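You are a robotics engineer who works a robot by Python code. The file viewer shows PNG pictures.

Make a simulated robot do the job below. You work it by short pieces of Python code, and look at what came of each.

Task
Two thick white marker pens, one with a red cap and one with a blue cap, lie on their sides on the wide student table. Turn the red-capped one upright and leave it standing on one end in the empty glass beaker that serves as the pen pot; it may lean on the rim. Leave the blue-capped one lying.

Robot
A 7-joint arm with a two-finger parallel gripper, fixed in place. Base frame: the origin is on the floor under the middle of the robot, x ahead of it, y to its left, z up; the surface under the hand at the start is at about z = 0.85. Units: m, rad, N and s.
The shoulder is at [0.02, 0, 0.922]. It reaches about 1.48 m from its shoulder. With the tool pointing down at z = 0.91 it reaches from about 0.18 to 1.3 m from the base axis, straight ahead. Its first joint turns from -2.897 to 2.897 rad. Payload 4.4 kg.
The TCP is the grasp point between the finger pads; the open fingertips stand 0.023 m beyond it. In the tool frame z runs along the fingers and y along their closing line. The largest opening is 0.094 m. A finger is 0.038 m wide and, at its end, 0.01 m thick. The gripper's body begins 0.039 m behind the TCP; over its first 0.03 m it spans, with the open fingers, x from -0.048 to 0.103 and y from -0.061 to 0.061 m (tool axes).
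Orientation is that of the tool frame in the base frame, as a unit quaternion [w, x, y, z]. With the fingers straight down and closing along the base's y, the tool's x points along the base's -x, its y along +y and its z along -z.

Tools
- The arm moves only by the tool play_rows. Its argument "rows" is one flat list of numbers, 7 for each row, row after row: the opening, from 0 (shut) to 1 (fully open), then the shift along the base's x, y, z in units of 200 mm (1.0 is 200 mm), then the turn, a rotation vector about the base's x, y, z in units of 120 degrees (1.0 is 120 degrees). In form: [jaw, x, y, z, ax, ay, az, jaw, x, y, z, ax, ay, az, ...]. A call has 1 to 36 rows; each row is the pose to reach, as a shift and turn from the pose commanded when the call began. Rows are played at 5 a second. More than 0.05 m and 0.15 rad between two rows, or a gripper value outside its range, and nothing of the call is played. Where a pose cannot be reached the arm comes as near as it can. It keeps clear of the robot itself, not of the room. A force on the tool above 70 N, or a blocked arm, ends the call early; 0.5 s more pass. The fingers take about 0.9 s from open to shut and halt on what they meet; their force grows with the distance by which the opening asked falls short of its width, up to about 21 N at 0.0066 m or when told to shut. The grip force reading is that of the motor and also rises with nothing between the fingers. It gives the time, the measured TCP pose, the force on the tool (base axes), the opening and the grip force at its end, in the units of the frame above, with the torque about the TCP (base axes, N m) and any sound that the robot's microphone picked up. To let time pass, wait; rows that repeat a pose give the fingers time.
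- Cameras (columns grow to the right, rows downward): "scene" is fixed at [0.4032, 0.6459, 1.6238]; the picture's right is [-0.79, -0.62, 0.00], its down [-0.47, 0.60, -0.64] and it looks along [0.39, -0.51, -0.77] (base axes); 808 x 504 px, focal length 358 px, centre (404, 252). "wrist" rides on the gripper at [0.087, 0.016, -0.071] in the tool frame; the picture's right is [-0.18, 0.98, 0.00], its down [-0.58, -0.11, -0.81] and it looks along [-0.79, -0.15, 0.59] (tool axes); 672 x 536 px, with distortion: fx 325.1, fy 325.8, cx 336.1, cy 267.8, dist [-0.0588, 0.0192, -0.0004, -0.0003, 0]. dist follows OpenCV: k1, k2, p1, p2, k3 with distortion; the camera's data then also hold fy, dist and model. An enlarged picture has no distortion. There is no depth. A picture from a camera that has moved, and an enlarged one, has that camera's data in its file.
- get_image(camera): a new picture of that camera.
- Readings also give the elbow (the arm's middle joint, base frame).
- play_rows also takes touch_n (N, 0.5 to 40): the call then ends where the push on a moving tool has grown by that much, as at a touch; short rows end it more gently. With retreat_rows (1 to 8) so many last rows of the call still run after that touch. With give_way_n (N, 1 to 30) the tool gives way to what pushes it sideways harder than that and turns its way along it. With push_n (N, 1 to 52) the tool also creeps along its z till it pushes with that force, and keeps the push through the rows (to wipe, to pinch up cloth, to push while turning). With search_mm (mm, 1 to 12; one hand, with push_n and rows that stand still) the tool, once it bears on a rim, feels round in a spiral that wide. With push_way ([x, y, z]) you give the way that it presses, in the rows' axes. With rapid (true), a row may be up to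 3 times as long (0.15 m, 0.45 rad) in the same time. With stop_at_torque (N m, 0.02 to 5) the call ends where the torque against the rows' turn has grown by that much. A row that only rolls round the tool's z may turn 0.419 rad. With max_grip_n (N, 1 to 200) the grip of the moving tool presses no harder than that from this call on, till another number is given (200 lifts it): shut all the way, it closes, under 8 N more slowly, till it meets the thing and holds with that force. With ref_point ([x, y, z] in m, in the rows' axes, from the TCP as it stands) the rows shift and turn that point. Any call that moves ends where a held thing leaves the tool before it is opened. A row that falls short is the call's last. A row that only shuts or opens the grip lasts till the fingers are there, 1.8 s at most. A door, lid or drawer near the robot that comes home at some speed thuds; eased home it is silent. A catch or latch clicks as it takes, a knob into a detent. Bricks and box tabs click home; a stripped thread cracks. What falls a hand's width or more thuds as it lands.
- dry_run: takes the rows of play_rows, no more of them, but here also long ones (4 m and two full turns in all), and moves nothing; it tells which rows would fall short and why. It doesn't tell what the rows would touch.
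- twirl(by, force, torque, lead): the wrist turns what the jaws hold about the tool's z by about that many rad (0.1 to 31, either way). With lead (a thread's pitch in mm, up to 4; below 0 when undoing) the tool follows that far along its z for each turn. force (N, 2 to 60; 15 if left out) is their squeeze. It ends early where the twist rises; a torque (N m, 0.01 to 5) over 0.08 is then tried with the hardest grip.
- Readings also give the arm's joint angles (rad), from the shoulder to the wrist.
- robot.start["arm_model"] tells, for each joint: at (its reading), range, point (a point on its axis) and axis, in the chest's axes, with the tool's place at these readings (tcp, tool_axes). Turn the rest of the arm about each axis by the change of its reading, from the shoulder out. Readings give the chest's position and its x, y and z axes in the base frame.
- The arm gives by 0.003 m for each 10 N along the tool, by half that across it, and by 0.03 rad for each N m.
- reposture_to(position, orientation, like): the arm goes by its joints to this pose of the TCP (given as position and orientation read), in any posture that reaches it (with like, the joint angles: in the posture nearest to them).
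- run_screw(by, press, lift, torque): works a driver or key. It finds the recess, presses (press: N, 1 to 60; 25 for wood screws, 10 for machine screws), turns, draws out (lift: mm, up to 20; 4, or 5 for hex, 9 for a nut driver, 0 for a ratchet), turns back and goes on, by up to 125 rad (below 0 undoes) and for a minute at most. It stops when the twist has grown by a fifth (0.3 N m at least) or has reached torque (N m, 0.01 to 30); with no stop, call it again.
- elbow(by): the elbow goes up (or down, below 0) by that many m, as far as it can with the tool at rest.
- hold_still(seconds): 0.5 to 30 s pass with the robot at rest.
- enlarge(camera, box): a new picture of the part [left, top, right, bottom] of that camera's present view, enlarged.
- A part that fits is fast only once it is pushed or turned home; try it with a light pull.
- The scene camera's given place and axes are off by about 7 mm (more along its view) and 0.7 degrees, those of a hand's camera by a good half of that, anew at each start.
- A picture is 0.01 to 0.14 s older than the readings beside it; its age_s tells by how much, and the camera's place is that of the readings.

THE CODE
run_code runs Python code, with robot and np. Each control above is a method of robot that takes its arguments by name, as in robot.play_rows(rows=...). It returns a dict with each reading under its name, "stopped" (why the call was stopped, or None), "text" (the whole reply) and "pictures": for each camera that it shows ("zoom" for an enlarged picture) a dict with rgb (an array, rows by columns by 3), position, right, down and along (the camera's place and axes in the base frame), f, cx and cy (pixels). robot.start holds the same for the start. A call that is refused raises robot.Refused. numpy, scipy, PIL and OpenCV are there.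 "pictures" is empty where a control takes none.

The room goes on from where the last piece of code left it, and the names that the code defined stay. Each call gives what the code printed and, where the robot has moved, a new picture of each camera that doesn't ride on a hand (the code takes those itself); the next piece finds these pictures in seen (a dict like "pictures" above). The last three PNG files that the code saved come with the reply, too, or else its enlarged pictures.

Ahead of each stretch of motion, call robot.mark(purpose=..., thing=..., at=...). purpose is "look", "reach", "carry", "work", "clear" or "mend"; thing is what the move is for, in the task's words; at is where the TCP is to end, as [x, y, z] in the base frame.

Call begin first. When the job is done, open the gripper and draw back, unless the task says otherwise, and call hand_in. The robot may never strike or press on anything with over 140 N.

Request:
begin()

```text
The code runs in /workdir/runs/start0.
time_s: 0.0
position: [0.8069, 0.0191, 1.1678]
orientation: [0.0, -0.001, 1.0, 0.0]
ft_force: [0.6, 0.3, -0.1]
wrist_torque: [0.04, 0.0, 0.03]
opening: 0.0939
finger_force: 0.1
joint angles: [-0.024, 0.122, 0.22, 1.658, 0.0, 1.141, 0.024]
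elbow: [0.2199, 0.0047, 1.5599]
chest position: [0.0005, -0.0011, 0.9231]
chest axes: [[1.0, 0.0, 0.0], [0.0, 1.0, 0.0], [0.0, 0.0, 1.0]]
at 0 s; pictures: scene
```

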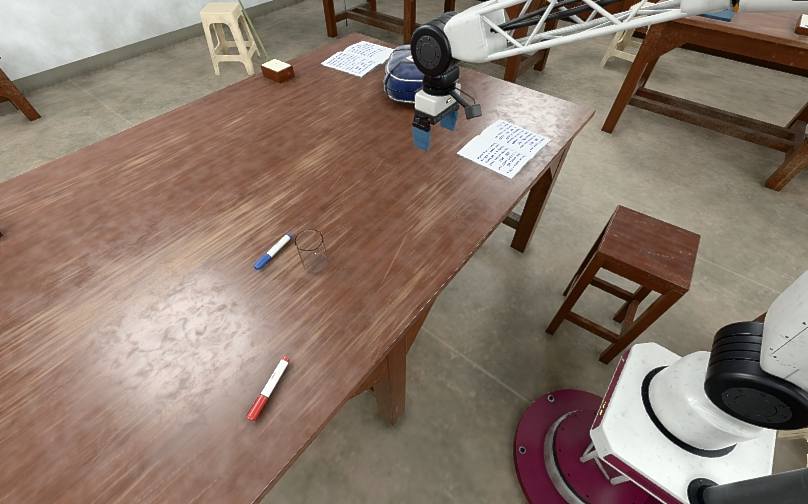

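```python
from PIL import Image
s=robot.start
print({k:v for k,v in s.items() if k not in('pictures',)})
p=s['pictures']
for k in p: print(k,{a:b for a,b in p[k].items() if a!='rgb'})
z1=robot.enlarge(camera='scene',box=[220,340,320,440])['pictures']['zoom']
z2=robot.enlarge(camera='scene',box=[240,200,350,300])['pictures']['zoom']
w=robot.get_image(camera='wrist')['pictures']['wrist']
for n,z in (('z1',z1),('z2',z2),('w',w)):
    print({a:b for a,b in z.items() if a!='rgb'},z['rgb'].shape)
    Image.fromarray(z['rgb']).save(n+'.png')
```

```text
{'stopped': None, 'text': 'time_s: 0.0\nposition: [0.8069, 0.0191, 1.1678]\norientation: [0.0, -0.001, 1.0, 0.0]\nft_force: [0.6, 0.3, -0.1]\nwrist_torque: [0.04, 0.0, 0.03]\nopening: 0.0939\nfinger_force: 0.1\njoint angles: [-0.024, 0.122, 0.22, 1.658, 0.0, 1.141, 0.024]\nelbow: [0.2199, 0.0047, 1.5599]\nchest position: [0.0005, -0.0011, 0.9231]\nchest axes: [[1.0, 0.0, 0.0], [0.0, 1.0, 0.0], [0.0, 0.0, 1.0]]', 'time_s': 0.0, 'position': [0.8069, 0.0191, 1.1678], 'orientation': [0.0, -0.001, 1.0, 0.0], 'ft_force': [0.6, 0.3, -0.1], 'wrist_torque': [0.04, 0.0, 0.03], 'opening': 0.0939, 'finger_force': 0.1, 'joint angles': [-0.024, 0.122, 0.22, 1.658, 0.0, 1.141, 0.024], 'elbow': [0.2199, 0.0047, 1.5599], 'chest position': [0.0005, -0.0011, 0.9231], 'chest axes': [[1.0, 0.0, 0.0], [0.0, 1.0, 0.0], [0.0, 0.0, 1.0]], 'arm_model': {'at': [-0.02496, 0.12165, 0.22009, 1.65789, 0.0, 1.14214, 0.02496], 'range': [[-2.86234, 2.86234], [-1.46608, 2.05949], [-0.45379, 1.65806], [0.03491, 2.56563], [-2.86234, 2.86234], [-2.00713, 2.00713], [-3.00197, 3.00197]], 'point': [[0.02, 0.0, -0.2219], [0.02, 0.0, 0.0], [0.061, 0.001, 0.3355], [0.2204, 0.005, 0.6375], [0.4222, 0.01, 0.599], [0.808, 0.0197, 0.4226], [0.808, 0.0197, 0.3526]], 'axis': [[0.0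, 0.0, -1.0], [-0.025, 0.9997, 0.0], [-0.025, 0.9997, 0.0], [-0.025, 0.9997, 0.0], [0.9092, 0.0227, -0.4158], [-0.025, 0.9997, -0.0001], [-0.0001, -0.0001, -1.0]], 'slides': [False, False, False, False, False, False, False], 'tcp': [0.808, 0.0197, 0.2456], 'tool_axes': [[-1.0, 0.0, 0.0001], [0.0, 1.0, -0.0001], [-0.0001, -0.0001, -1.0]]}}
scene {'position': array([0.4032, 0.6459, 1.6238]), 'right': array([-0.7882, -0.6154,  0.    ]), 'down': array([-0.4721,  0.6046, -0.6416]), 'along': array([ 0.3948, -0.5057, -0.767 ]), 'f': 357.8, 'cx': 404.0, 'cy': 252.0, 'age_s': 0.086}
wrist {'position': array([0.7207, 0.0359, 1.2392]), 'right': array([ 1.836e-01,  9.830e-01, -6.000e-04]), 'down': array([ 0.5819, -0.1082,  0.806 ]), 'along': array([ 0.7923, -0.1483, -0.5918]), 'f': 325.1, 'cx': 336.1, 'cy': 267.8, 'fy': 325.8, 'dist': array([-0.0588,  0.0192, -0.0004, -0.0003,  0.    ]), 'model': 'radial', 'age_s': 0.027}
{'position': array([0.4032, 0.6459, 1.6238]), 'right': array([-0.7882, -0.6154,  0.    ]), 'down': array([-0.4721,  0.6046, -0.6416]), 'along': array([ 0.3948, -0.5057, -0.767 ]), 'f': 1803.3, 'cx': 1079.4, 'cy': -443.5, 'age_s': 0.086} (504, 808, 3)
{'position': array([0.4032, 0.6459, 1.6238]), 'right': array([-0.7882, -0.6154,  0.    ]), 'down': array([-0.4721,  0.6046, -0.6416]), 'along': array([ 0.3948, -0.5057, -0.767 ]), 'f': 1803.3, 'cx': 953.4, 'cy': 262.1, 'age_s': 0.086} (504, 808, 3)
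{'position': array([0.7207, 0.0359, 1.2392]), 'right': array([ 1.836e-01,  9.830e-01, -6.000e-04]), 'down': array([ 0.5819, -0.1082,  0.806 ]), 'along': array([ 0.7923, -0.1483, -0.5918]), 'f': 325.1, 'cx': 336.1, 'cy': 267.8, 'fy': 325.8, 'dist': array([-0.0588,  0.0192, -0.0004, -0.0003,  0.    ]), 'model': 'radial', 'age_s': 0.027} (536, 672, 3)
at 0 s; pictures: z1.png, z2.png, w.png
```

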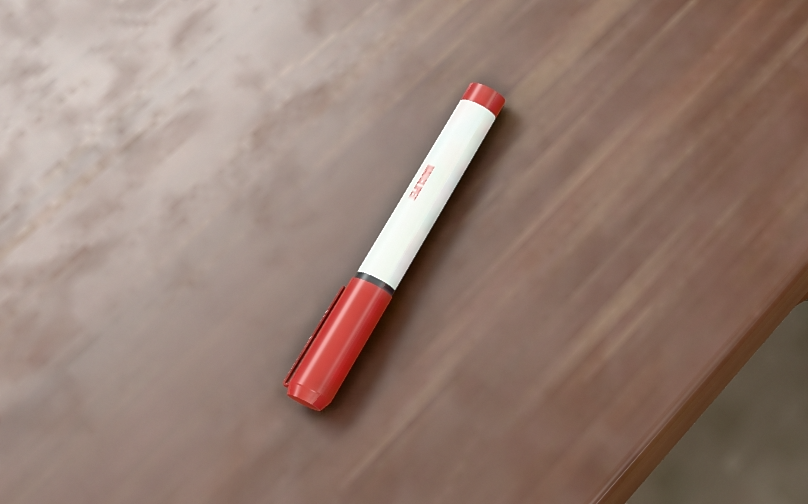

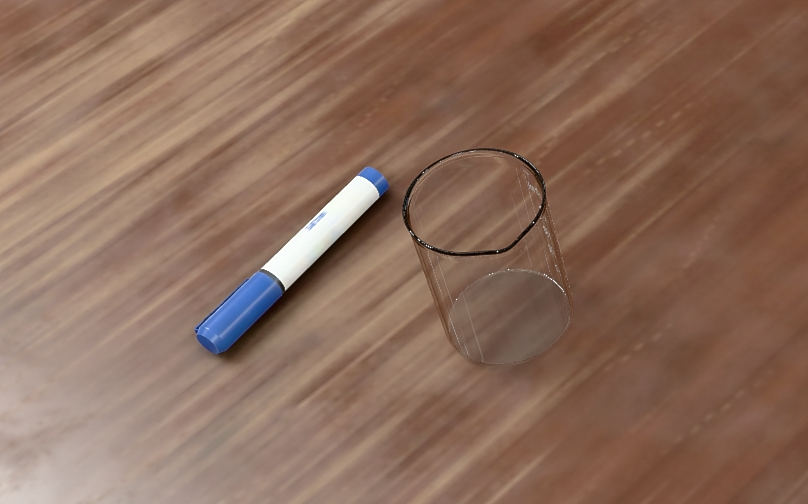

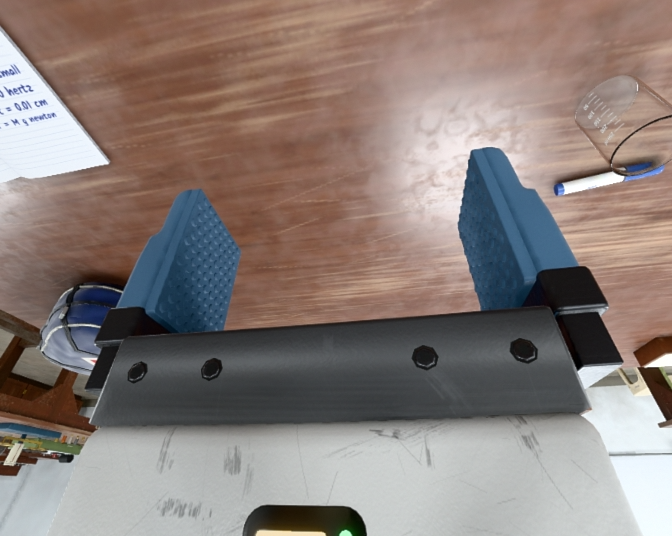

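```python
import cv2
def ray(c,u,v):
    if 'dist' in c:
        K=np.array([[c['f'],0,c['cx']],[0,c['fy'],c['cy']],[0,0,1]])
        x,y=cv2.undistortPoints(np.array([[[u,v]]],float),K,np.array(c['dist'])).ravel()
    else:
        x=(u-c['cx'])/c['f'];y=(v-c['cy'])/c['f']
    d=np.array(c['along'])+x*np.array(c['right'])+y*np.array(c['down'])
    return np.array(c['position']),d/np.linalg.norm(d)
def onz(c,u,v,z):
    o,d=ray(c,u,v);return o+d*(z-o[2])/d[2]
def tri(*rs):
    A=np.zeros((3,3));b=np.zeros(3)
    for o,d in rs:
        M=np.eye(3)-np.outer(d,d);A+=M;b+=M@o
    x=np.linalg.solve(A,b)
    return x,[np.linalg.norm(np.cross(x-o,d)) for o,d in rs]
def proj(c,P):
    P=np.atleast_2d(P)-np.array(c['position'])
    X=np.stack([P@c['right'],P@c['down'],P@c['along']],1)
    if 'dist' in c:
        K=np.array([[c['f'],0,c['cx']],[0,c['fy'],c['cy']],[0,0,1]])
        return cv2.projectPoints(X,np.zeros(3),np.zeros(3),K,np.array(c['dist']))[0].reshape(-1,2)
    return X[:,:2]/X[:,2:]*c['f']+[c['cx'],c['cy']]
np.set_printoptions(precision=4,suppress=True)
a=onz(z1,486,93,.86);b=onz(z1,305,399,.86);print(a,b,np.linalg.norm(a-b))
a=onz(z2,377,177,.86);b=onz(z2,207,344,.86);print(a,b,np.linalg.norm(a-b))
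print(onz(z2,510,317,.85))
z3=robot.enlarge(camera='wrist',box=[540,65,672,205])['pictures']['zoom']
print({a:b for a,b in z3.items() if a!='rgb'},z3['rgb'].shape)
Image.fromarray(z3['rgb']).save('z3.png')
z4=robot.enlarge(camera='scene',box=[280,218,345,282])['pictures']['zoom']
Image.fromarray(z4['rgb']).save('z4.png')
z5=robot.enlarge(camera='scene',box=[390,60,500,165])['pictures']['zoom']
Image.fromarray(z5['rgb']).save('z5.png')
```

```text
[0.8128 0.5476 0.86  ] [0.7703 0.6753 0.86  ] 0.1346119074603378
[1.0968 0.296  0.86  ] [1.0744 0.4315 0.86  ] 0.13733362573887578
[0.9681 0.3154 0.85  ]
{'position': array([0.7207, 0.0359, 1.2392]), 'right': array([ 0.1836,  0.983 , -0.0006]), 'down': array([ 0.5819, -0.1082,  0.806 ]), 'along': array([ 0.7923, -0.1483, -0.5918]), 'f': 1183.8, 'cx': -616.1, 'cy': 770.9, 'age_s': 0.027} (538, 672, 3)
at 0 s; pictures: z3.png, z4.png, z5.png
```

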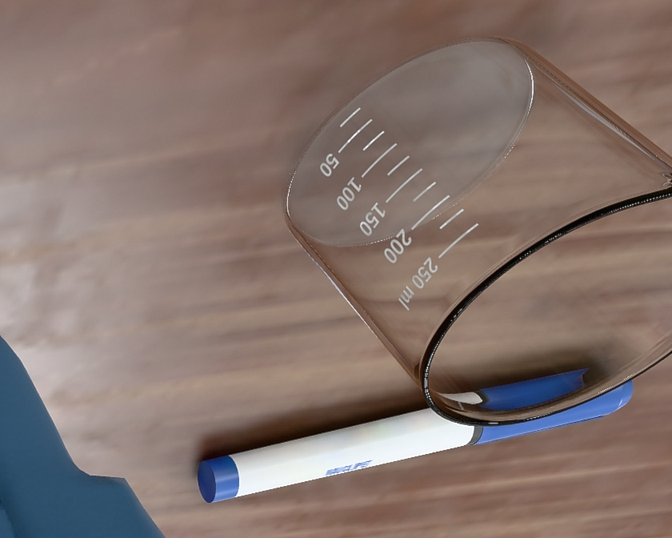

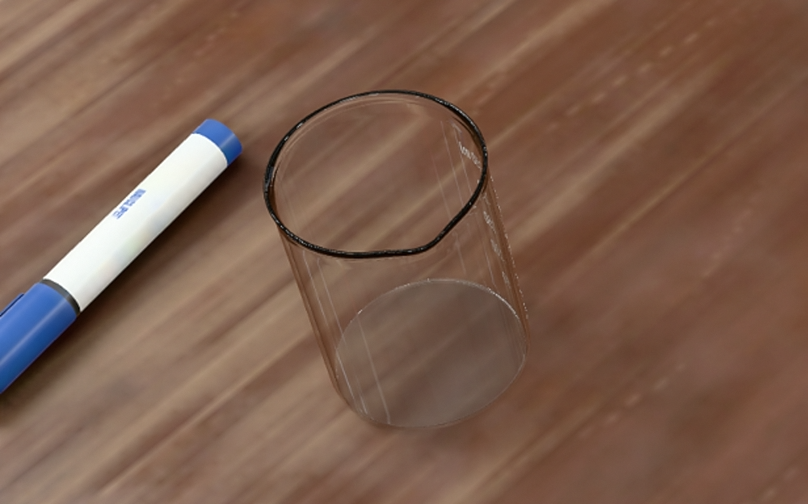

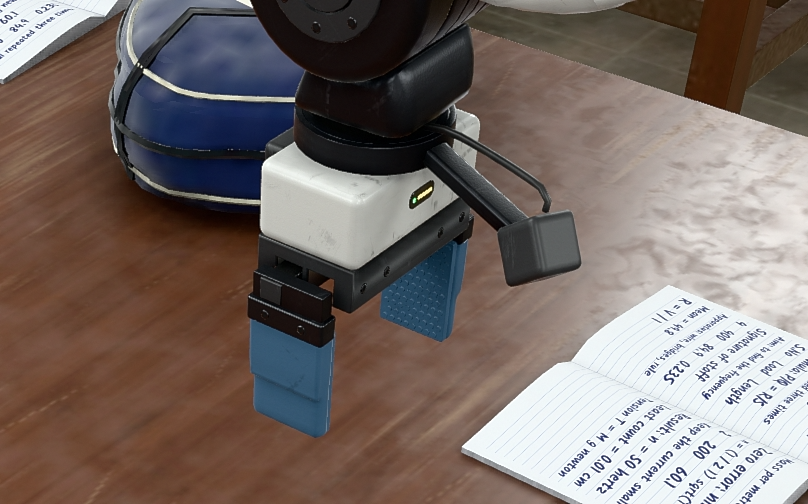

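```python
print(tri(ray(z3,206,481),ray(z2,375,179)))
print(tri(ray(z3,410,142),ray(z2,510,317)))
print(tri(ray(z3,348,467),ray(z2,316,220)))
from scipy.optimize import least_squares
rim=[(266,192),(280,148),(320,112),(390,92),(440,101),(474,128),(485,165),(474,198),(340,254),(295,238),(274,217)]
bot=[(430,280),(380,293),(347,325),(337,360),(352,405),(420,428),(480,411),(515,378),(526,345),(510,307),(475,285)]
def fitc(c,pts,z):
    P=np.array([onz(c,u,v,z)[:2] for u,v in pts])
    r=least_squares(lambda x:np.linalg.norm(P-x[:2],axis=1)-x[2],[*P.mean(0),.03]);return r.x,np.abs(r.fun).max()
print(fitc(z4,bot,.851))
for z in (.93,.94,.945,.95,.96):print(z,fitc(z4,rim,z))
# finger check
for sx in(-1,1):
  print(proj(z5,[[.8069+sx*.019,.0191+.047+.01,1.1678-.023],[.8069+sx*.019,.0191-.047,1.1678-.023]]))
for u,v in[(461,100),(496,116),(359,272),(396,290),(349,281),(392,297)]:print(onz(z1,u,v,.86))
```

```text
(array([1.0891, 0.3011, 0.8665]), [np.float64(0.0010931815192003677), np.float64(0.0010931815192001038)])
(array([0.9605, 0.3195, 0.8594]), [np.float64(0.0006328077229292542), np.float64(0.0006328077229295095)])
(array([1.0824, 0.3456, 0.8759]), [np.float64(0.0010674798218321543), np.float64(0.0010674798218322013)])
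(array([0.9685, 0.3157, 0.033 ]), np.float64(0.0014689461588695205))
0.93 (array([0.9807, 0.3081, 0.0358]), np.float64(0.000500032472615354))
0.94 (array([0.9724, 0.3129, 0.0353]), np.float64(0.0004928253167624033))
0.945 (array([0.9682, 0.3154, 0.035 ]), np.float64(0.0004892217389224005))
0.95 (array([0.9641, 0.3178, 0.0348]), np.float64(0.00048561816104410876))
0.96 (array([0.9557, 0.3227, 0.0343]), np.float64(0.0004784110053170018))
[[308.0998 456.1987]
 [429.7446 359.0876]]
[[243.71   427.224 ]
 [367.1393 333.5194]]
[0.819  0.5565 0.86  ]
[0.8011 0.5518 0.86  ]
[0.7938 0.631  0.86  ]
[0.7758 0.6262 0.86  ]
[0.794  0.6358 0.86  ]
[0.7748 0.629  0.86  ]
at 0 s; pictures: none, as the robot has not moved
```

```python
from scipy.spatial.transform import Rotation as Ro, Slerp
Z=np.array([0,0,1.])
def Rq(q):return Ro.from_quat([q[1],q[2],q[3],q[0]])
def graspR(e,t):
    z=-np.cos(t)*Z-np.sin(t)*e; x=np.cos(t)*e-np.sin(t)*Z
    return Ro.from_matrix(np.stack([x,np.cross(z,x),z],1))
def placeR(hd,t):
    h=np.array([np.cos(hd),np.sin(hd),0]); z=np.cos(t)*h-np.sin(t)*Z; x=np.cos(t)*Z+np.sin(t)*h
    return Ro.from_matrix(np.stack([x,np.cross(z,x),z],1))
cmdP=np.array(s['position']);cmdR=Rq(s['orientation'])
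def mkrows(poses):
    out=[]
    for j,P,R in poses:
        out+= [float(j),*((P-cmdP)/.2),*((R*cmdR.inv()).as_rotvec()/np.radians(120))]
    return [float(x) for x in out]
def steps(poses):
    Ps=[cmdP]+[p[1] for p in poses];Rs=[cmdR]+[p[2] for p in poses]
    return max(np.linalg.norm(a-b) for a,b in zip(Ps,Ps[1:])),max((a*b.inv()).magnitude() for a,b in zip(Rs,Rs[1:]))
T=np.radians(20)
e=np.array([-.316,.949,0]);e/=np.linalg.norm(e)
capend=np.array([.768,.683,.863])
Rg=graspR(e,T)
G=capend-e*.021+Z*.020
H=G-Rg.apply([0,0,.09])
print(G,H)
for hd in(108,90,70):
    Rp=placeR(np.radians(hd),T)
    d=robot.dry_run(rows=mkrows([(.55,H,Rg),(.55,G,Rg),(0,G+Z*.08,Rg),(0,np.array([.965,.30,1.10]),Rp),(0,np.array([.965,.30,.97]),Rp)]))
    print(hd,d['text'])
am=s['arm_model'];ch=np.array(s['chest position'])
def fk(q):
    R=Ro.identity();t=np.zeros(3);pts=[]
    for i in range(7):
        p=np.array(am['point'][i]);r=Ro.from_rotvec(np.array(am['axis'][i])*(q[i]-am['at'][i]))
        pts.append(R.apply(p)+t+ch)
        t=R.apply(p-r.apply(p))+t;R=R*r
    return R.apply(am['tcp'])+t+ch,R*Ro.from_matrix(np.array(am['tool_axes']).T),pts
def ik(P,R,q0):
    lo,hi=np.array(am['range']).T
    def f(q):
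        p,r,_=fk(q);return np.r_[p-P,.3*(r*R.inv()).as_rotvec(),.002*(q-q0)]
    return least_squares(f,q0,bounds=(lo,hi)).x
q=np.array(s['joint angles']);q=ik(H,Rg,q);print(q);q=ik(G,Rg,q);print(q)
for hd in(108,90,70):
    qq=ik(np.array([.965,.30,.97]),placeR(np.radians(hd),T),q);print(hd,qq,fk(qq)[2][5])
```

```text
[0.7746 0.6631 0.883 ] [0.7649 0.6923 0.9676]
108 every row is in reach
90 every row is in reach
70 every row is in reach
[-0.8026  0.5965  0.2418  1.2365 -0.325   1.2503  2.1836]
[-0.7762  0.6159  0.2913  1.2771 -0.3449  1.1394  2.1997]
108 [-0.1426  0.537   0.4248  1.2543  1.1909  1.4932  0.9101] [1.0164 0.1418 1.0306]
90 [-0.1418  0.4091  0.5513  1.2942  1.3784  1.2462  0.9437] [0.965  0.1337 1.0306]
70 [-0.1618  0.226   0.7827  1.2544  1.6072  0.9619  0.9591] [0.9081 0.1437 1.0306]
at 0 s; pictures: scene
```

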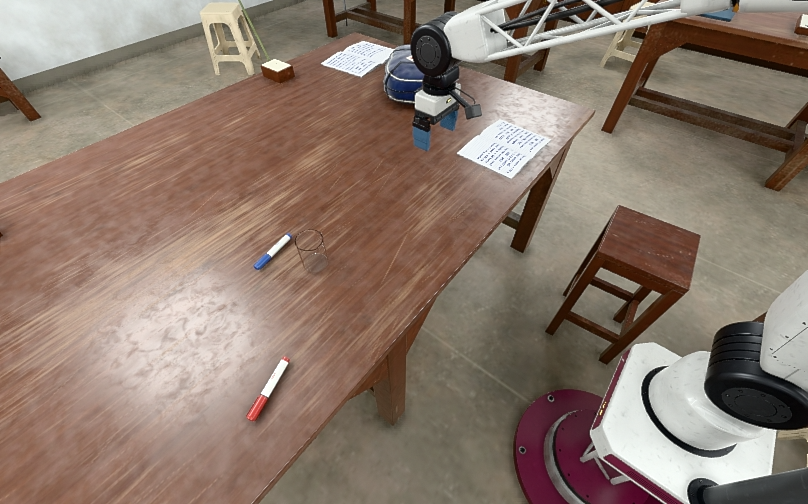

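```python
from math import comb
def bez(C,n=400):
    C=np.array(C);k=len(C)-1;t=np.linspace(0,1,n)[:,None]
    P=sum(comb(k,i)*t**i*(1-t)**(k-i)*C[i] for i in range(k+1))
    L=np.r_[0,np.cumsum(np.linalg.norm(np.diff(P,axis=0),axis=1))]
    return (lambda a:np.array([np.interp(a*L[-1],L,P[:,i]) for i in range(3)])),L[-1]
def ss(x):
    x=np.clip(x,0,1);return x*x*(3-2*x)
def play(poses,**kw):
    global cmdP,cmdR,last
    r=robot.play_rows(rows=mkrows(poses),**kw);last=r
    if r['stopped']: cmdP=np.array(r['position']);cmdR=Rq(r['orientation'])
    else: cmdP=poses[-1][1].copy();cmdR=poses[-1][2]
    print(r['text']);return r
H=G-Rg.apply([0,0,.075])
f,L=bez([cmdP,cmdP+[-.01,.3,0],H-Rg.apply([0,0,.16]),H])
sl=Slerp([0,1],Ro.concatenate([cmdR,Rg]));N=25
poses=[(1-.42*ss(i/N),f(ss(i/N)),sl(ss(i/N/.92))) for i in range(1,N+1)]
print(L,steps(poses))
robot.mark(purpose='reach',thing='red-capped marker pen',at=G.tolist())
r1=play(poses)
w1=robot.get_image(camera='wrist')['pictures']['wrist'];Image.fromarray(w1['rgb']).save('w1.png')
print({a:b for a,b in w1.items() if a!='rgb'})
```

```text
0.7610671308527193 (np.float64(0.045637990407170315), 0.08426145291151721)
time_s: 5.3
position: [0.7674, 0.6888, 0.9539]
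orientation: [0.14, 0.576, 0.8, -0.099]
ft_force: [-0.1, 0.4, -0.8]
wrist_torque: [0.0, 0.01, 0.03]
opening: 0.0542
finger_force: 0.0
joint angles: [-0.796, 0.586, 0.278, 1.227, -0.326, 1.23, 2.182]
elbow: [0.3524, 0.34, 1.382]
joints allow a turn about the tool's z of: [0.698, -5.061]
chest position: [0.0005, -0.0011, 0.9231]
chest axes: [[1.0, 0.0001, 0.0], [-0.0001, 1.0, 0.0], [0.0, 0.0, 1.0]]
{'position': array([0.7484, 0.7939, 0.9922]), 'right': array([0.9868, 0.1489, 0.0644]), 'down': array([-0.0176, -0.2961,  0.955 ]), 'along': array([ 0.1612, -0.9435, -0.2895]), 'f': 325.1, 'cx': 336.1, 'cy': 267.8, 'fy': 325.8, 'dist': array([-0.0588,  0.0192, -0.0004, -0.0003,  0.    ]), 'model': 'radial', 'age_s': 0.04}
at 5 s; pictures: scene, w1.png
```

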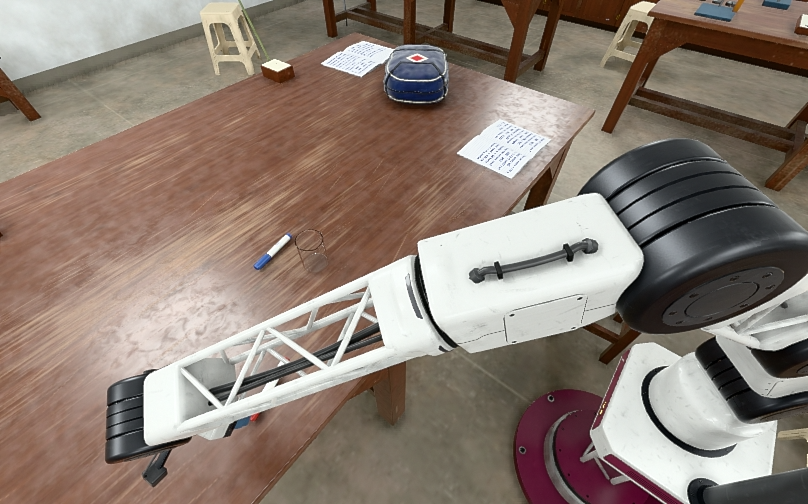

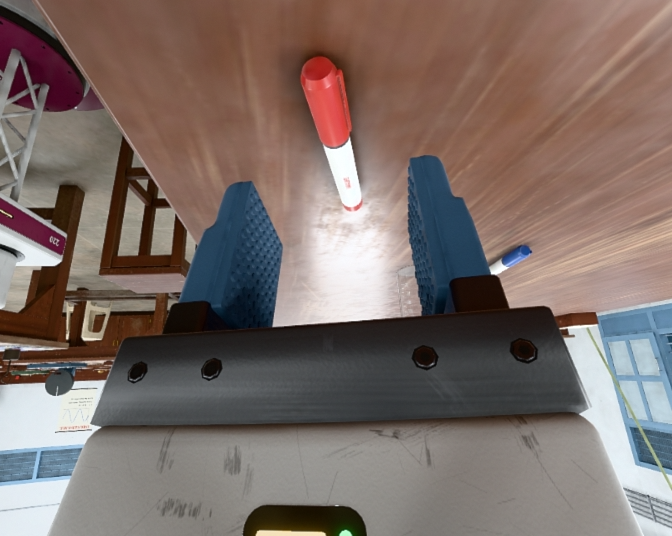

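```python
y1=robot.enlarge(camera='wrist',box=[250,45,420,225])['pictures']['zoom'];Image.fromarray(y1['rgb']).save('y1.png')
y2=robot.enlarge(camera='wrist',box=[380,215,545,335])['pictures']['zoom'];Image.fromarray(y2['rgb']).save('y2.png')
y3=robot.enlarge(camera='wrist',box=[190,130,480,340])['pictures']['zoom'];Image.fromarray(y3['rgb']).save('y3.png')
for y in(y1,y2,y3):print(y['f'],y['cx'],y['cy'],y['rgb'].shape)
```

```text
942.0 338.9 661.5 (538, 672, 3)
1283.5 -173.7 239.3 (538, 672, 3)
738.4 338.3 344.9 (538, 672, 3)
at 5 s; pictures: y1.png, y2.png, y3.png
```

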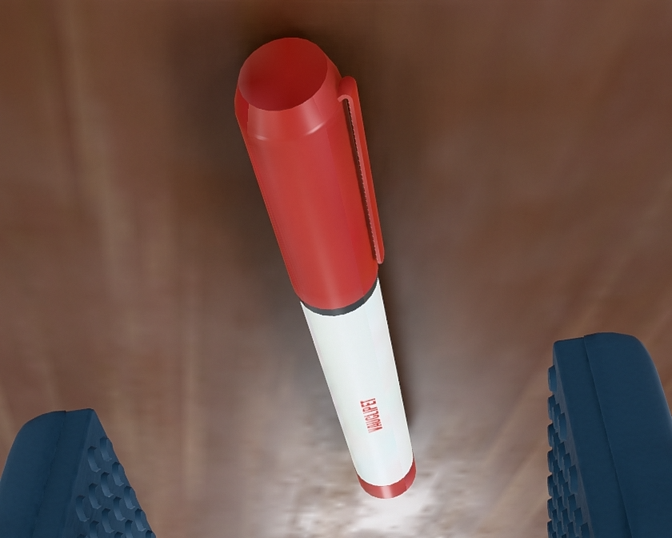

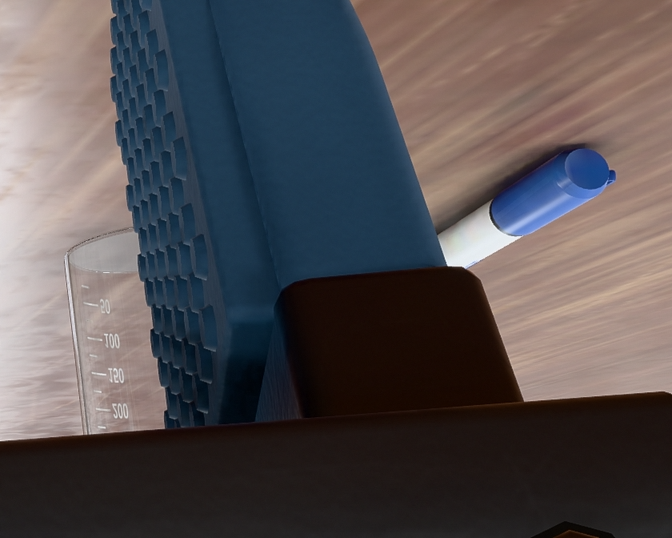

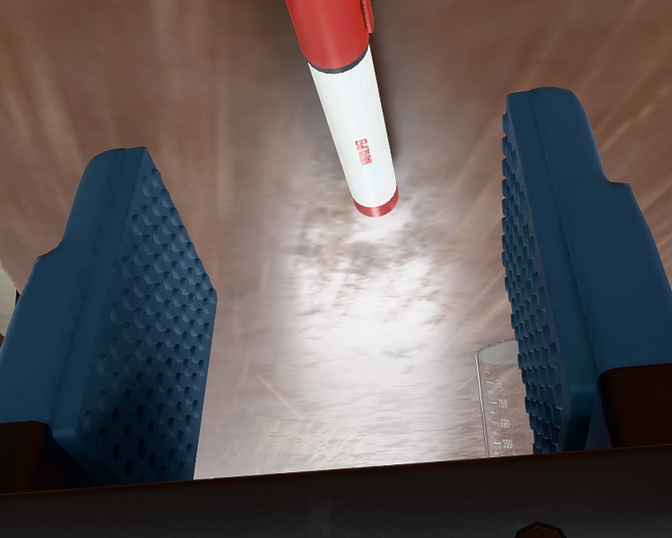

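```python
P0,R0=np.array(s['position']),Rq(s['orientation']);P1,R1=np.array(r1['position']),Rq(r1['orientation'])
def adj(c,dt,dr,R=None):
    if R is not None: dt=R.apply(dt);dr=R.apply(dr)
    r=Ro.from_rotvec(dr);c=dict(c);c['position']=c['position']+dt
    for k in('right','down','along'):c[k]=r.apply(c[k])
    return c
names=['rc','rt','rx','bc','bt','bx','bk'];hz=dict(rc=.0102,rt=.009,rx=.0185,bc=.0102,bt=.009,bx=.0185,bk=.002)
init=dict(rc=(.77,.68),rt=(.81,.55),rx=(.8,.6),bc=(1.07,.43),bt=(1.09,.3),bx=(1.08,.345),bk=(.96,.32))
obs=[('rc',y1,R1,283,74),('rc',z1,None,304,401),('rt',y1,R1,387,474),('rt',z1,None,489,93),('rx',y1,R1,371,415),('rx',z1,None,422,182),
('bc',y2,R1,587,169),('bc',z2,None,207,343),('bt',z3,R0,206,481),('bt',z2,None,376,178),('bx',z3,R0,348,467),('bx',z2,None,316,220),('bk',z3,R0,410,142),('bk',z2,None,510,317)]
known=[(P1+R1.apply([.018,-.028,.023]),y3,R1,146,147,6),(P1+R1.apply([.018,.028,.023]),y3,R1,507,94,6),(P1+R1.apply([-.018,-.028,.023]),y3,R1,216,291,6),
(P0+R0.apply([.018,-.047,.023]),z5,None,447,340,4),(P0+R0.apply([-.018,-.047,.023]),z5,None,381,314,4),(P0+R0.apply([.018,.056,.023]),z5,None,320,437,4),(P0+R0.apply([-.018,.056,.023]),z5,None,254,408,4)]
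def cam(x,c,R):return adj(c,x[0:3],x[3:6]) if R is None else adj(c,x[6:9],x[9:12],R)
def pt(x,n):i=names.index(n);return np.array([x[13+2*i],x[14+2*i],x[12]+hz[n]])
def res(x):
    r=[x[0:3]/.006,x[3:6]/.008,x[6:9]/.003,x[9:12]/.005]
    for n,c,R,u,v in obs:r.append((proj(cam(x,c,R),pt(x,n))[0]-[u,v])/2.5)
    for P,c,R,u,v,sg in known:r.append((proj(cam(x,c,R),P)[0]-[u,v])/sg)
    return np.concatenate(r)
x0=np.r_[np.zeros(12),.85,np.concatenate([init[n] for n in names])]
o=least_squares(res,x0,x_scale=.001);X=o.x;sd=np.sqrt(np.diag(np.linalg.inv(o.jac.T@o.jac)))
print(X[:13],sd,o.fun.round(1))
for n in names:print(n,pt(X,n))
ee=pt(X,'rc')-pt(X,'rt');print(np.linalg.norm(ee),ee/np.linalg.norm(ee))
c=cam(X,y1,R1)
print(np.linalg.norm(onz(c,301,301,X[12]+.0095)-onz(c,379,279,X[12]+.0095)),np.linalg.norm(onz(c,236,112,X[12]+.01)-onz(c,341,85,X[12]+.01)))
```

```text
[ 0.0021  0.001  -0.0056  0.0034  0.0035  0.0045 -0.0001 -0.0001  0.0002
 -0.0014  0.0048 -0.005   0.85  ] [0.0028 0.0042 0.0031 0.0043 0.0038 0.0029 0.0011 0.0008 0.0014 0.0037
 0.0036 0.0031 0.0016 0.0007 0.0017 0.0008 0.0021 0.0008 0.002  0.0014
 0.002  0.0015 0.0018 0.0014 0.0018 0.0012 0.0017] [ 0.4  0.2 -0.9  0.4  0.4  0.6 -0.  -0.   0.1 -0.3  1.  -1.   0.1  0.1
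  0.2  0.4 -0.2 -0.5 -0.  -0.4 -0.   0.6 -0.3  0.4  0.  -0.7  0.3 -0.3
  0.1 -0.   0.  -0.1  0.1 -0.   0.  -0.2  0.2  0.2  0.3  0.  -0.2  0.1
 -0.3 -0.3 -0.1  0.4 -1.6  0.  -0.1  0.4 -0.2 -0.2  1.   0.2]
rc [0.7655 0.681  0.8602]
rt [0.8086 0.5527 0.859 ]
rx [0.7948 0.5975 0.8685]
bc [1.0675 0.4395 0.8602]
bt [1.0902 0.3071 0.859 ]
bx [1.0834 0.3523 0.8685]
bk [0.9607 0.3258 0.852 ]
0.13539530062261487 [-0.3183  0.948   0.0089]
0.017333660033597677 0.017668813573867768
at 5 s; pictures: none, as the robot has not moved
```

```python
e=ee.copy();e[2]=0;e/=np.linalg.norm(e);Rg=graspR(e,T)
G=pt(X,'rc')-e*.017+Rg.apply([0,.0005,0]);G[2]=.8797
print(G,Rg.apply([0,1,0]))
robot.mark(purpose='reach',thing='red-capped marker pen',at=G.tolist())
A=G-Rg.apply([0,0,.010]);sl=Slerp([0,1],Ro.concatenate([cmdR,Rg]));N=6
play([(.58-.1*ss(i/N),cmdP+(A-cmdP)*ss(i/N),sl(ss(i/N))) for i in range(1,N+1)])
r2=play([(.48,A+(G-A)*i/3,Rg) for i in range(1,4)],touch_n=3)
w2=robot.get_image(camera='wrist')['pictures']['wrist'];Image.fromarray(w2['rgb']).save('w2.png')
y4=robot.enlarge(camera='wrist',box=[220,140,450,330])['pictures']['zoom'];Image.fromarray(y4['rgb']).save('y4.png')
R2=Rq(r2['orientation'])
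print(proj(cam(X,y4,R2),[pt(X,'rc'),pt(X,'rt'),pt(X,'rx')]))
```

```text
[0.7714 0.665  0.8797] [0.948  0.3183 0.    ]
time_s: 7.0
position: [0.7703, 0.6687, 0.8903]
orientation: [0.14, 0.576, 0.8, -0.099]
ft_force: [-0.7, -0.6, 0.5]
wrist_torque: [-0.01, -0.01, -0.03]
opening: 0.045
finger_force: 0.1
joint angles: [-0.782, 0.599, 0.318, 1.257, -0.34, 1.148, 2.197]
elbow: [0.3699, 0.3437, 1.3681]
joints allow a turn about the tool's z of: [0.698, -5.061]
chest position: [0.0005, -0.0011, 0.9231]
chest axes: [[1.0, 0.0, 0.0], [0.0, 1.0, 0.0], [0.0, 0.0, 1.0]]
time_s: 8.1
position: [0.7724, 0.6666, 0.8806]
orientation: [0.14, 0.576, 0.8, -0.099]
ft_force: [-0.4, 0.1, -0.4]
wrist_torque: [-0.02, -0.01, -0.05]
opening: 0.045
finger_force: 0.0
joint angles: [-0.778, 0.602, 0.323, 1.258, -0.342, 1.138, 2.199]
elbow: [0.3703, 0.3478, 1.3648]
joints allow a turn about the tool's z of: [0.698, -5.061]
chest position: [0.0005, -0.0011, 0.9231]
chest axes: [[1.0, 0.0, 0.0], [0.0, 1.0, 0.0], [0.0, 0.0, 1.0]]
[[287.1221 118.7017]
 [404.5827 395.2006]
 [390.7512 383.2202]]
at 8 s; pictures: scene, w2.png, y4.png
```

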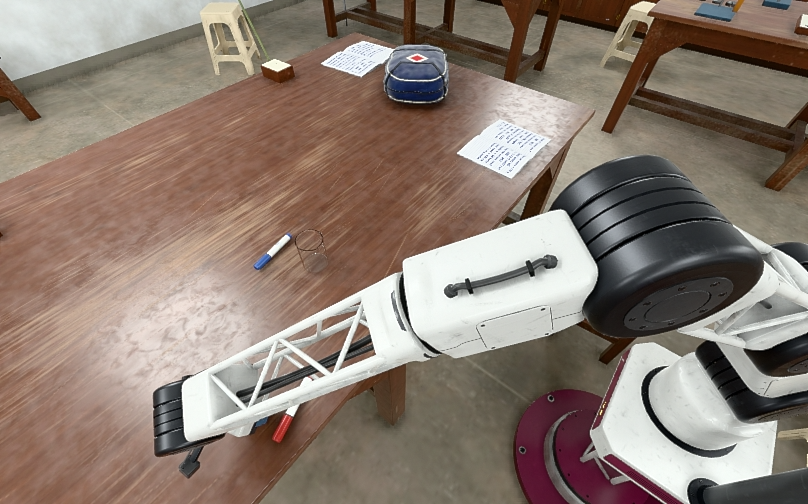

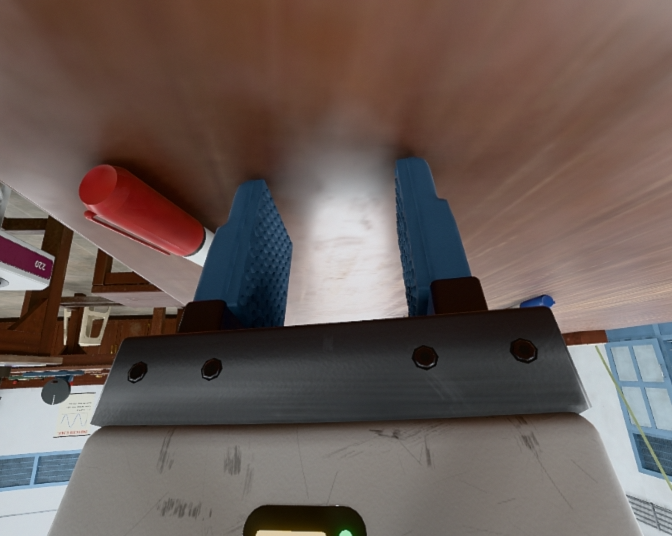

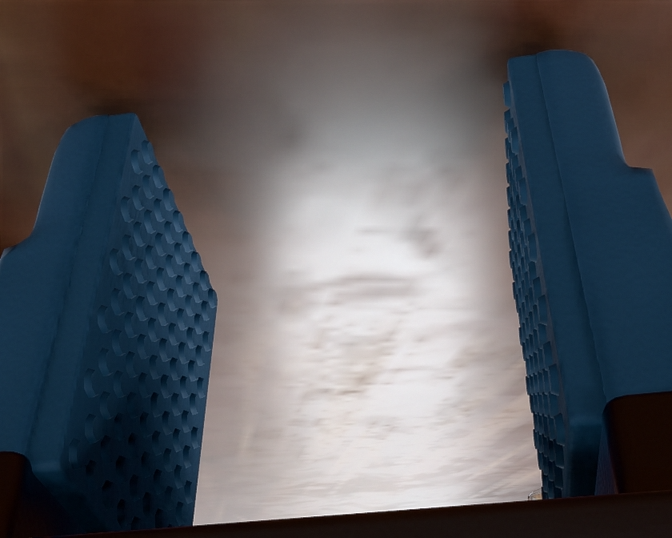

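```python
z6=robot.enlarge(camera='scene',box=[230,360,340,460])['pictures']['zoom'];Image.fromarray(z6['rgb']).save('z6.png')
y5=robot.enlarge(camera='wrist',box=[60,145,240,290])['pictures']['zoom'];Image.fromarray(y5['rgb']).save('y5.png')
w3=robot.get_image(camera='wrist');print(w3['text']);w3=w3['pictures']['wrist']
def redc(im,box):
    a=im[box[1]:box[3],box[0]:box[2]].astype(int);m=(a[...,0]>2.2*a[...,1])&(a[...,0]>100);v,u=np.nonzero(m);return u.mean(),v.mean(),m.sum()
print(redc(w2['rgb'],[70,150,220,280]),redc(w3['rgb'],[70,150,220,280]))
```

```text
taken
(np.float64(64.44644107351225), np.float64(60.48844807467911), np.int64(4285)) (np.float64(66.52916666666667), np.float64(59.69875), np.int64(4800))
at 8 s; pictures: z6.png, y5.png
```

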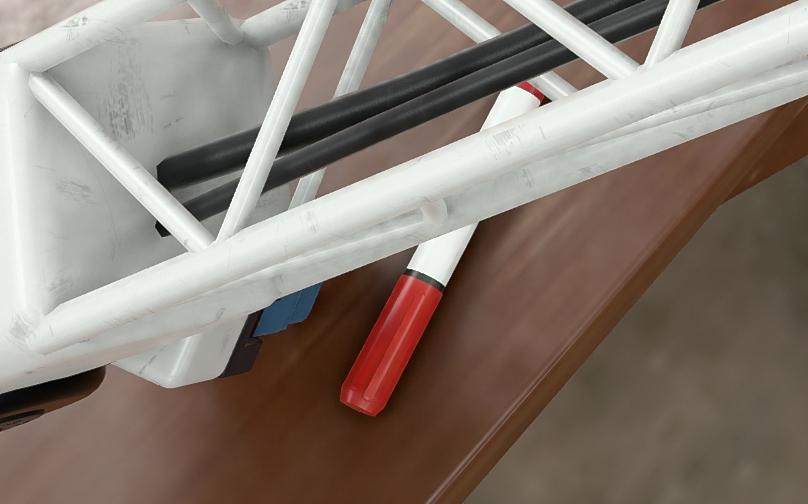

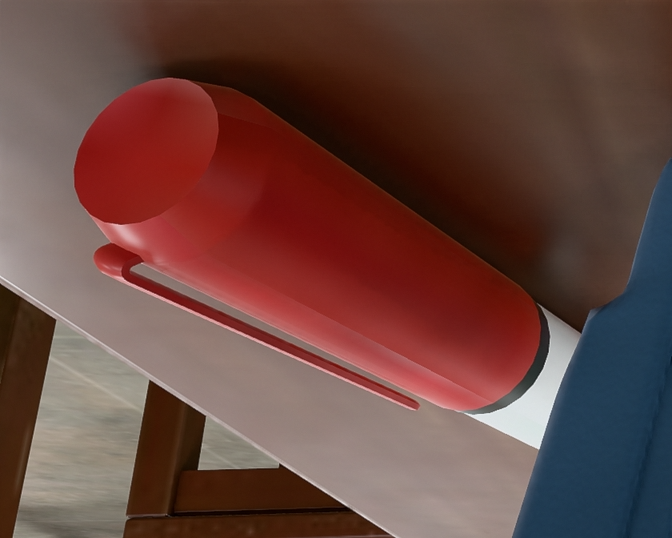

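```python
import time
time.sleep(.4)
z7=robot.enlarge(camera='scene',box=[230,360,340,460])['pictures']['zoom'];Image.fromarray(z7['rgb']).save('z7.png')
y6=robot.enlarge(camera='wrist',box=[60,145,240,290])['pictures']['zoom'];Image.fromarray(y6['rgb']).save('y6.png')
print(redc(z6['rgb'],[330,260,460,430]),redc(z7['rgb'],[330,260,460,430]))
c=cam(X,z6,None);cw=cam(X,y5,R2)
print(onz(c,359,408,.8595),onz(c,532,91,.859),onz(c,425,279,.8595),tri(ray(c,359,408),ray(cw,146,151)))
print(onz(c,440,490,.85),onz(c,790,100,.85))
```

```text
(np.float64(58.93705035971223), np.float64(87.13407455853499), np.int64(6116)) (np.float64(58.9476953252697), np.float64(87.09284079764629), np.int64(6118))
[0.6953 0.6738 0.8595] [0.7348 0.5505 0.859 ] [0.7117 0.6279 0.8595] (array([0.6956, 0.6739, 0.8588]), [np.float64(8.467019379157332e-05), np.float64(8.467019379171901e-05)])
[0.653  0.6733 0.85  ] [0.6493 0.4838 0.85  ]
at 8 s; pictures: z7.png, y6.png
```

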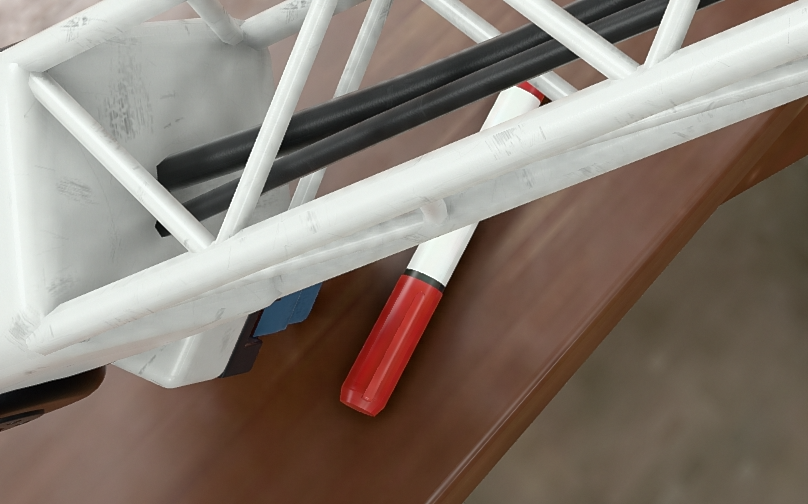

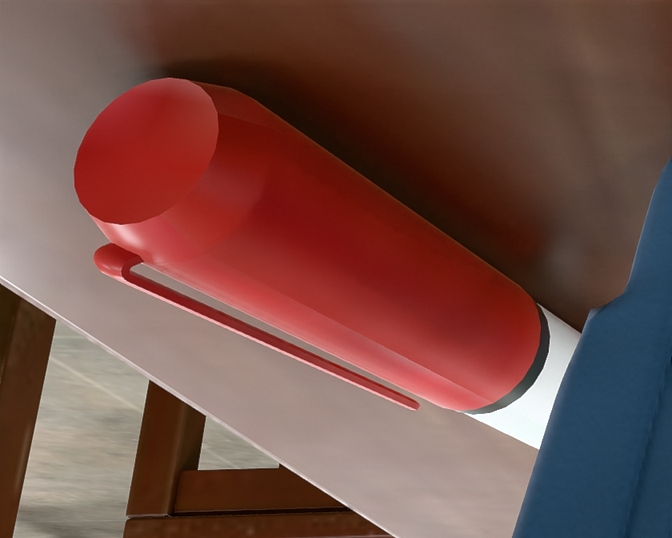

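```python
mid=[onz(c,u,v,.8592) for u,v in[(359,408),(364,396),(422,284),(520,101)]]
mid=np.array(mid);d=np.linalg.svd(mid-mid.mean(0))[2][0];d*=np.sign(d[1]);print(d)
e=d.copy();e[2]=0;e/=np.linalg.norm(e);Rg=graspR(e,T)
capend=np.array([.6955,.6738,.8592])
G=capend-e*.0175;G[2]=.8793
A=G-Rg.apply([0,0,.032])
f,L=bez([cmdP,cmdP+Z*.065,A-Rg.apply([0,0,.035]),A]);sl=Slerp([0,1],Ro.concatenate([cmdR,Rg]));N=9
poses=[(.48+.06*ss(i/N),f(ss(i/N)),sl(ss(i/N))) for i in range(1,N+1)]
for p_ in poses:print(round((p_[1]-G)@Rg.apply([0,1,0]),4),round(p_[1][2]-.028-.85,4))
robot.mark(purpose='mend',thing='red-capped marker pen',at=G.tolist())
r3=play(poses);R3=Rq(r3['orientation'])
y7=robot.enlarge(camera='wrist',box=[220,90,450,290])['pictures']['zoom'];Image.fromarray(y7['rgb']).save('y7.png')
print(proj(cam(X,y7,R3),[capend,capend-e*.1354]))
```

```text
[-0.3212  0.947  -0.    ]
0.069 0.0058
0.0677 0.0167
0.0627 0.0315
0.0515 0.0453
0.0352 0.0531
0.018 0.0528
0.005 0.045
0.0003 0.0353
0.0 0.0314
time_s: 10.2
position: [0.6988, 0.6674, 0.9093]
orientation: [0.14, 0.576, 0.8, -0.099]
ft_force: [-0.8, 1.2, 0.4]
wrist_torque: [-0.02, 0.02, 0.01]
opening: 0.0487
finger_force: 0.1
joint angles: [-0.833, 0.499, 0.351, 1.354, -0.333, 1.131, 2.253]
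elbow: [0.3193, 0.3332, 1.4045]
joints allow a turn about the tool's z of: [0.698, -5.236]
chest position: [0.0005, -0.0011, 0.9231]
chest axes: [[1.0, 0.0, 0.0], [0.0, 1.0, 0.0], [0.0, 0.0, 1.0]]
[[304.7217  95.6584]
 [400.7105 421.711 ]]
at 10 s; pictures: scene, y7.png
```

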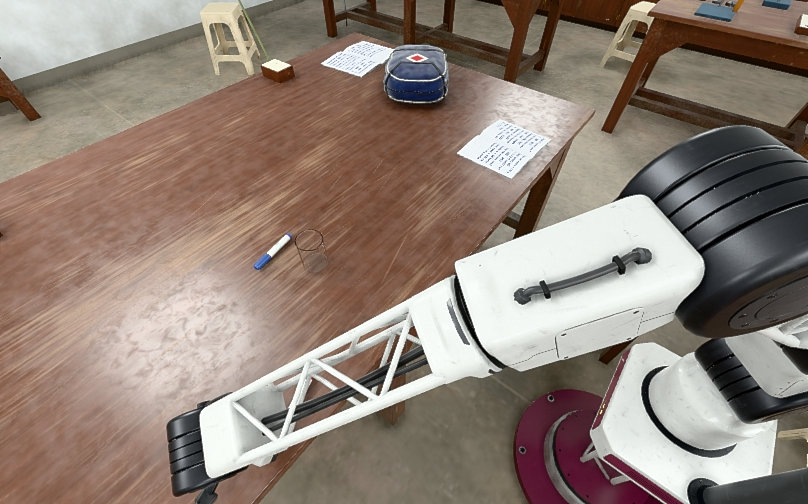

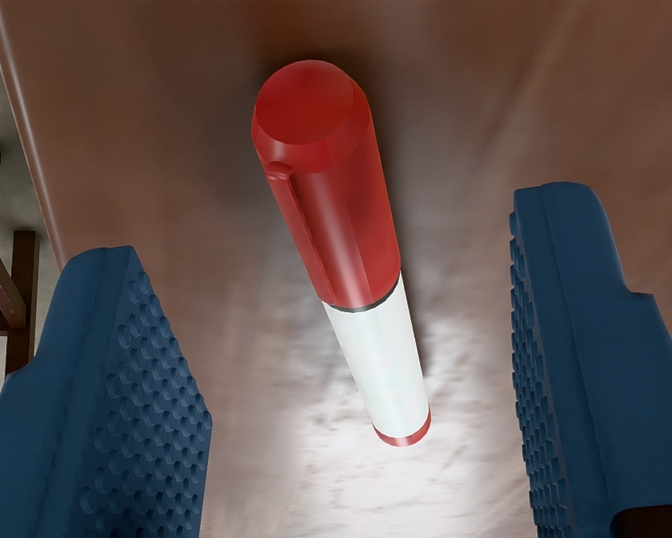

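```python
robot.mark(purpose='reach',thing='red-capped marker pen',at=G.tolist())
A=cmdP.copy()
r4=play([(.54-.1*i/6,A+(G-A)*i/6,Rg) for i in range(1,7)],touch_n=3)
w4=robot.get_image(camera='wrist')['pictures']['wrist'];Image.fromarray(w4['rgb']).save('w4.png')
rc_=redc(w4['rgb'],[275,140,395,280]);print(rc_)
if rc_[2]>1200:
    r5=play([(0,cmdP.copy(),cmdR)])
    R5=Rq(r5['orientation'])
    y8=robot.enlarge(camera='wrist',box=[220,130,450,330])['pictures']['zoom'];Image.fromarray(y8['rgb']).save('y8.png')
```

```text
time_s: 12.0
position: [0.7029, 0.657, 0.8805]
orientation: [0.14, 0.576, 0.799, -0.1]
ft_force: [-0.2, -0.1, -0.3]
wrist_torque: [-0.02, 0.02, 0.01]
opening: 0.0432
finger_force: 0.1
joint angles: [-0.822, 0.529, 0.325, 1.395, -0.344, 1.087, 2.26]
elbow: [0.3289, 0.3315, 1.3959]
joints allow a turn about the tool's z of: [0.698, -5.236]
chest position: [0.0005, -0.0011, 0.9231]
chest axes: [[1.0, 0.0, 0.0], [0.0, 1.0, 0.0], [0.0, 0.0, 1.0]]
(np.float64(51.607785410533204), np.float64(54.19103696434413), np.int64(3057))
time_s: 12.7
position: [0.703, 0.657, 0.8806]
orientation: [0.14, 0.576, 0.8, -0.099]
ft_force: [0.6, 0.7, 0.6]
mean force: [0.22, 0.54, 0.07]
wrist_torque: [0.01, -0.01, -0.02]
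opening: 0.0168
finger_force: 21.1
joint angles: [-0.822, 0.529, 0.325, 1.395, -0.344, 1.087, 2.26]
elbow: [0.3289, 0.3315, 1.3959]
joints allow a turn about the tool's z of: [0.698, -5.236]
chest position: [0.0005, -0.0011, 0.9231]
chest axes: [[1.0, 0.0, 0.0], [0.0, 1.0, 0.0], [0.0, 0.0, 1.0]]
at 13 s; pictures: scene, w4.png, y8.png
```

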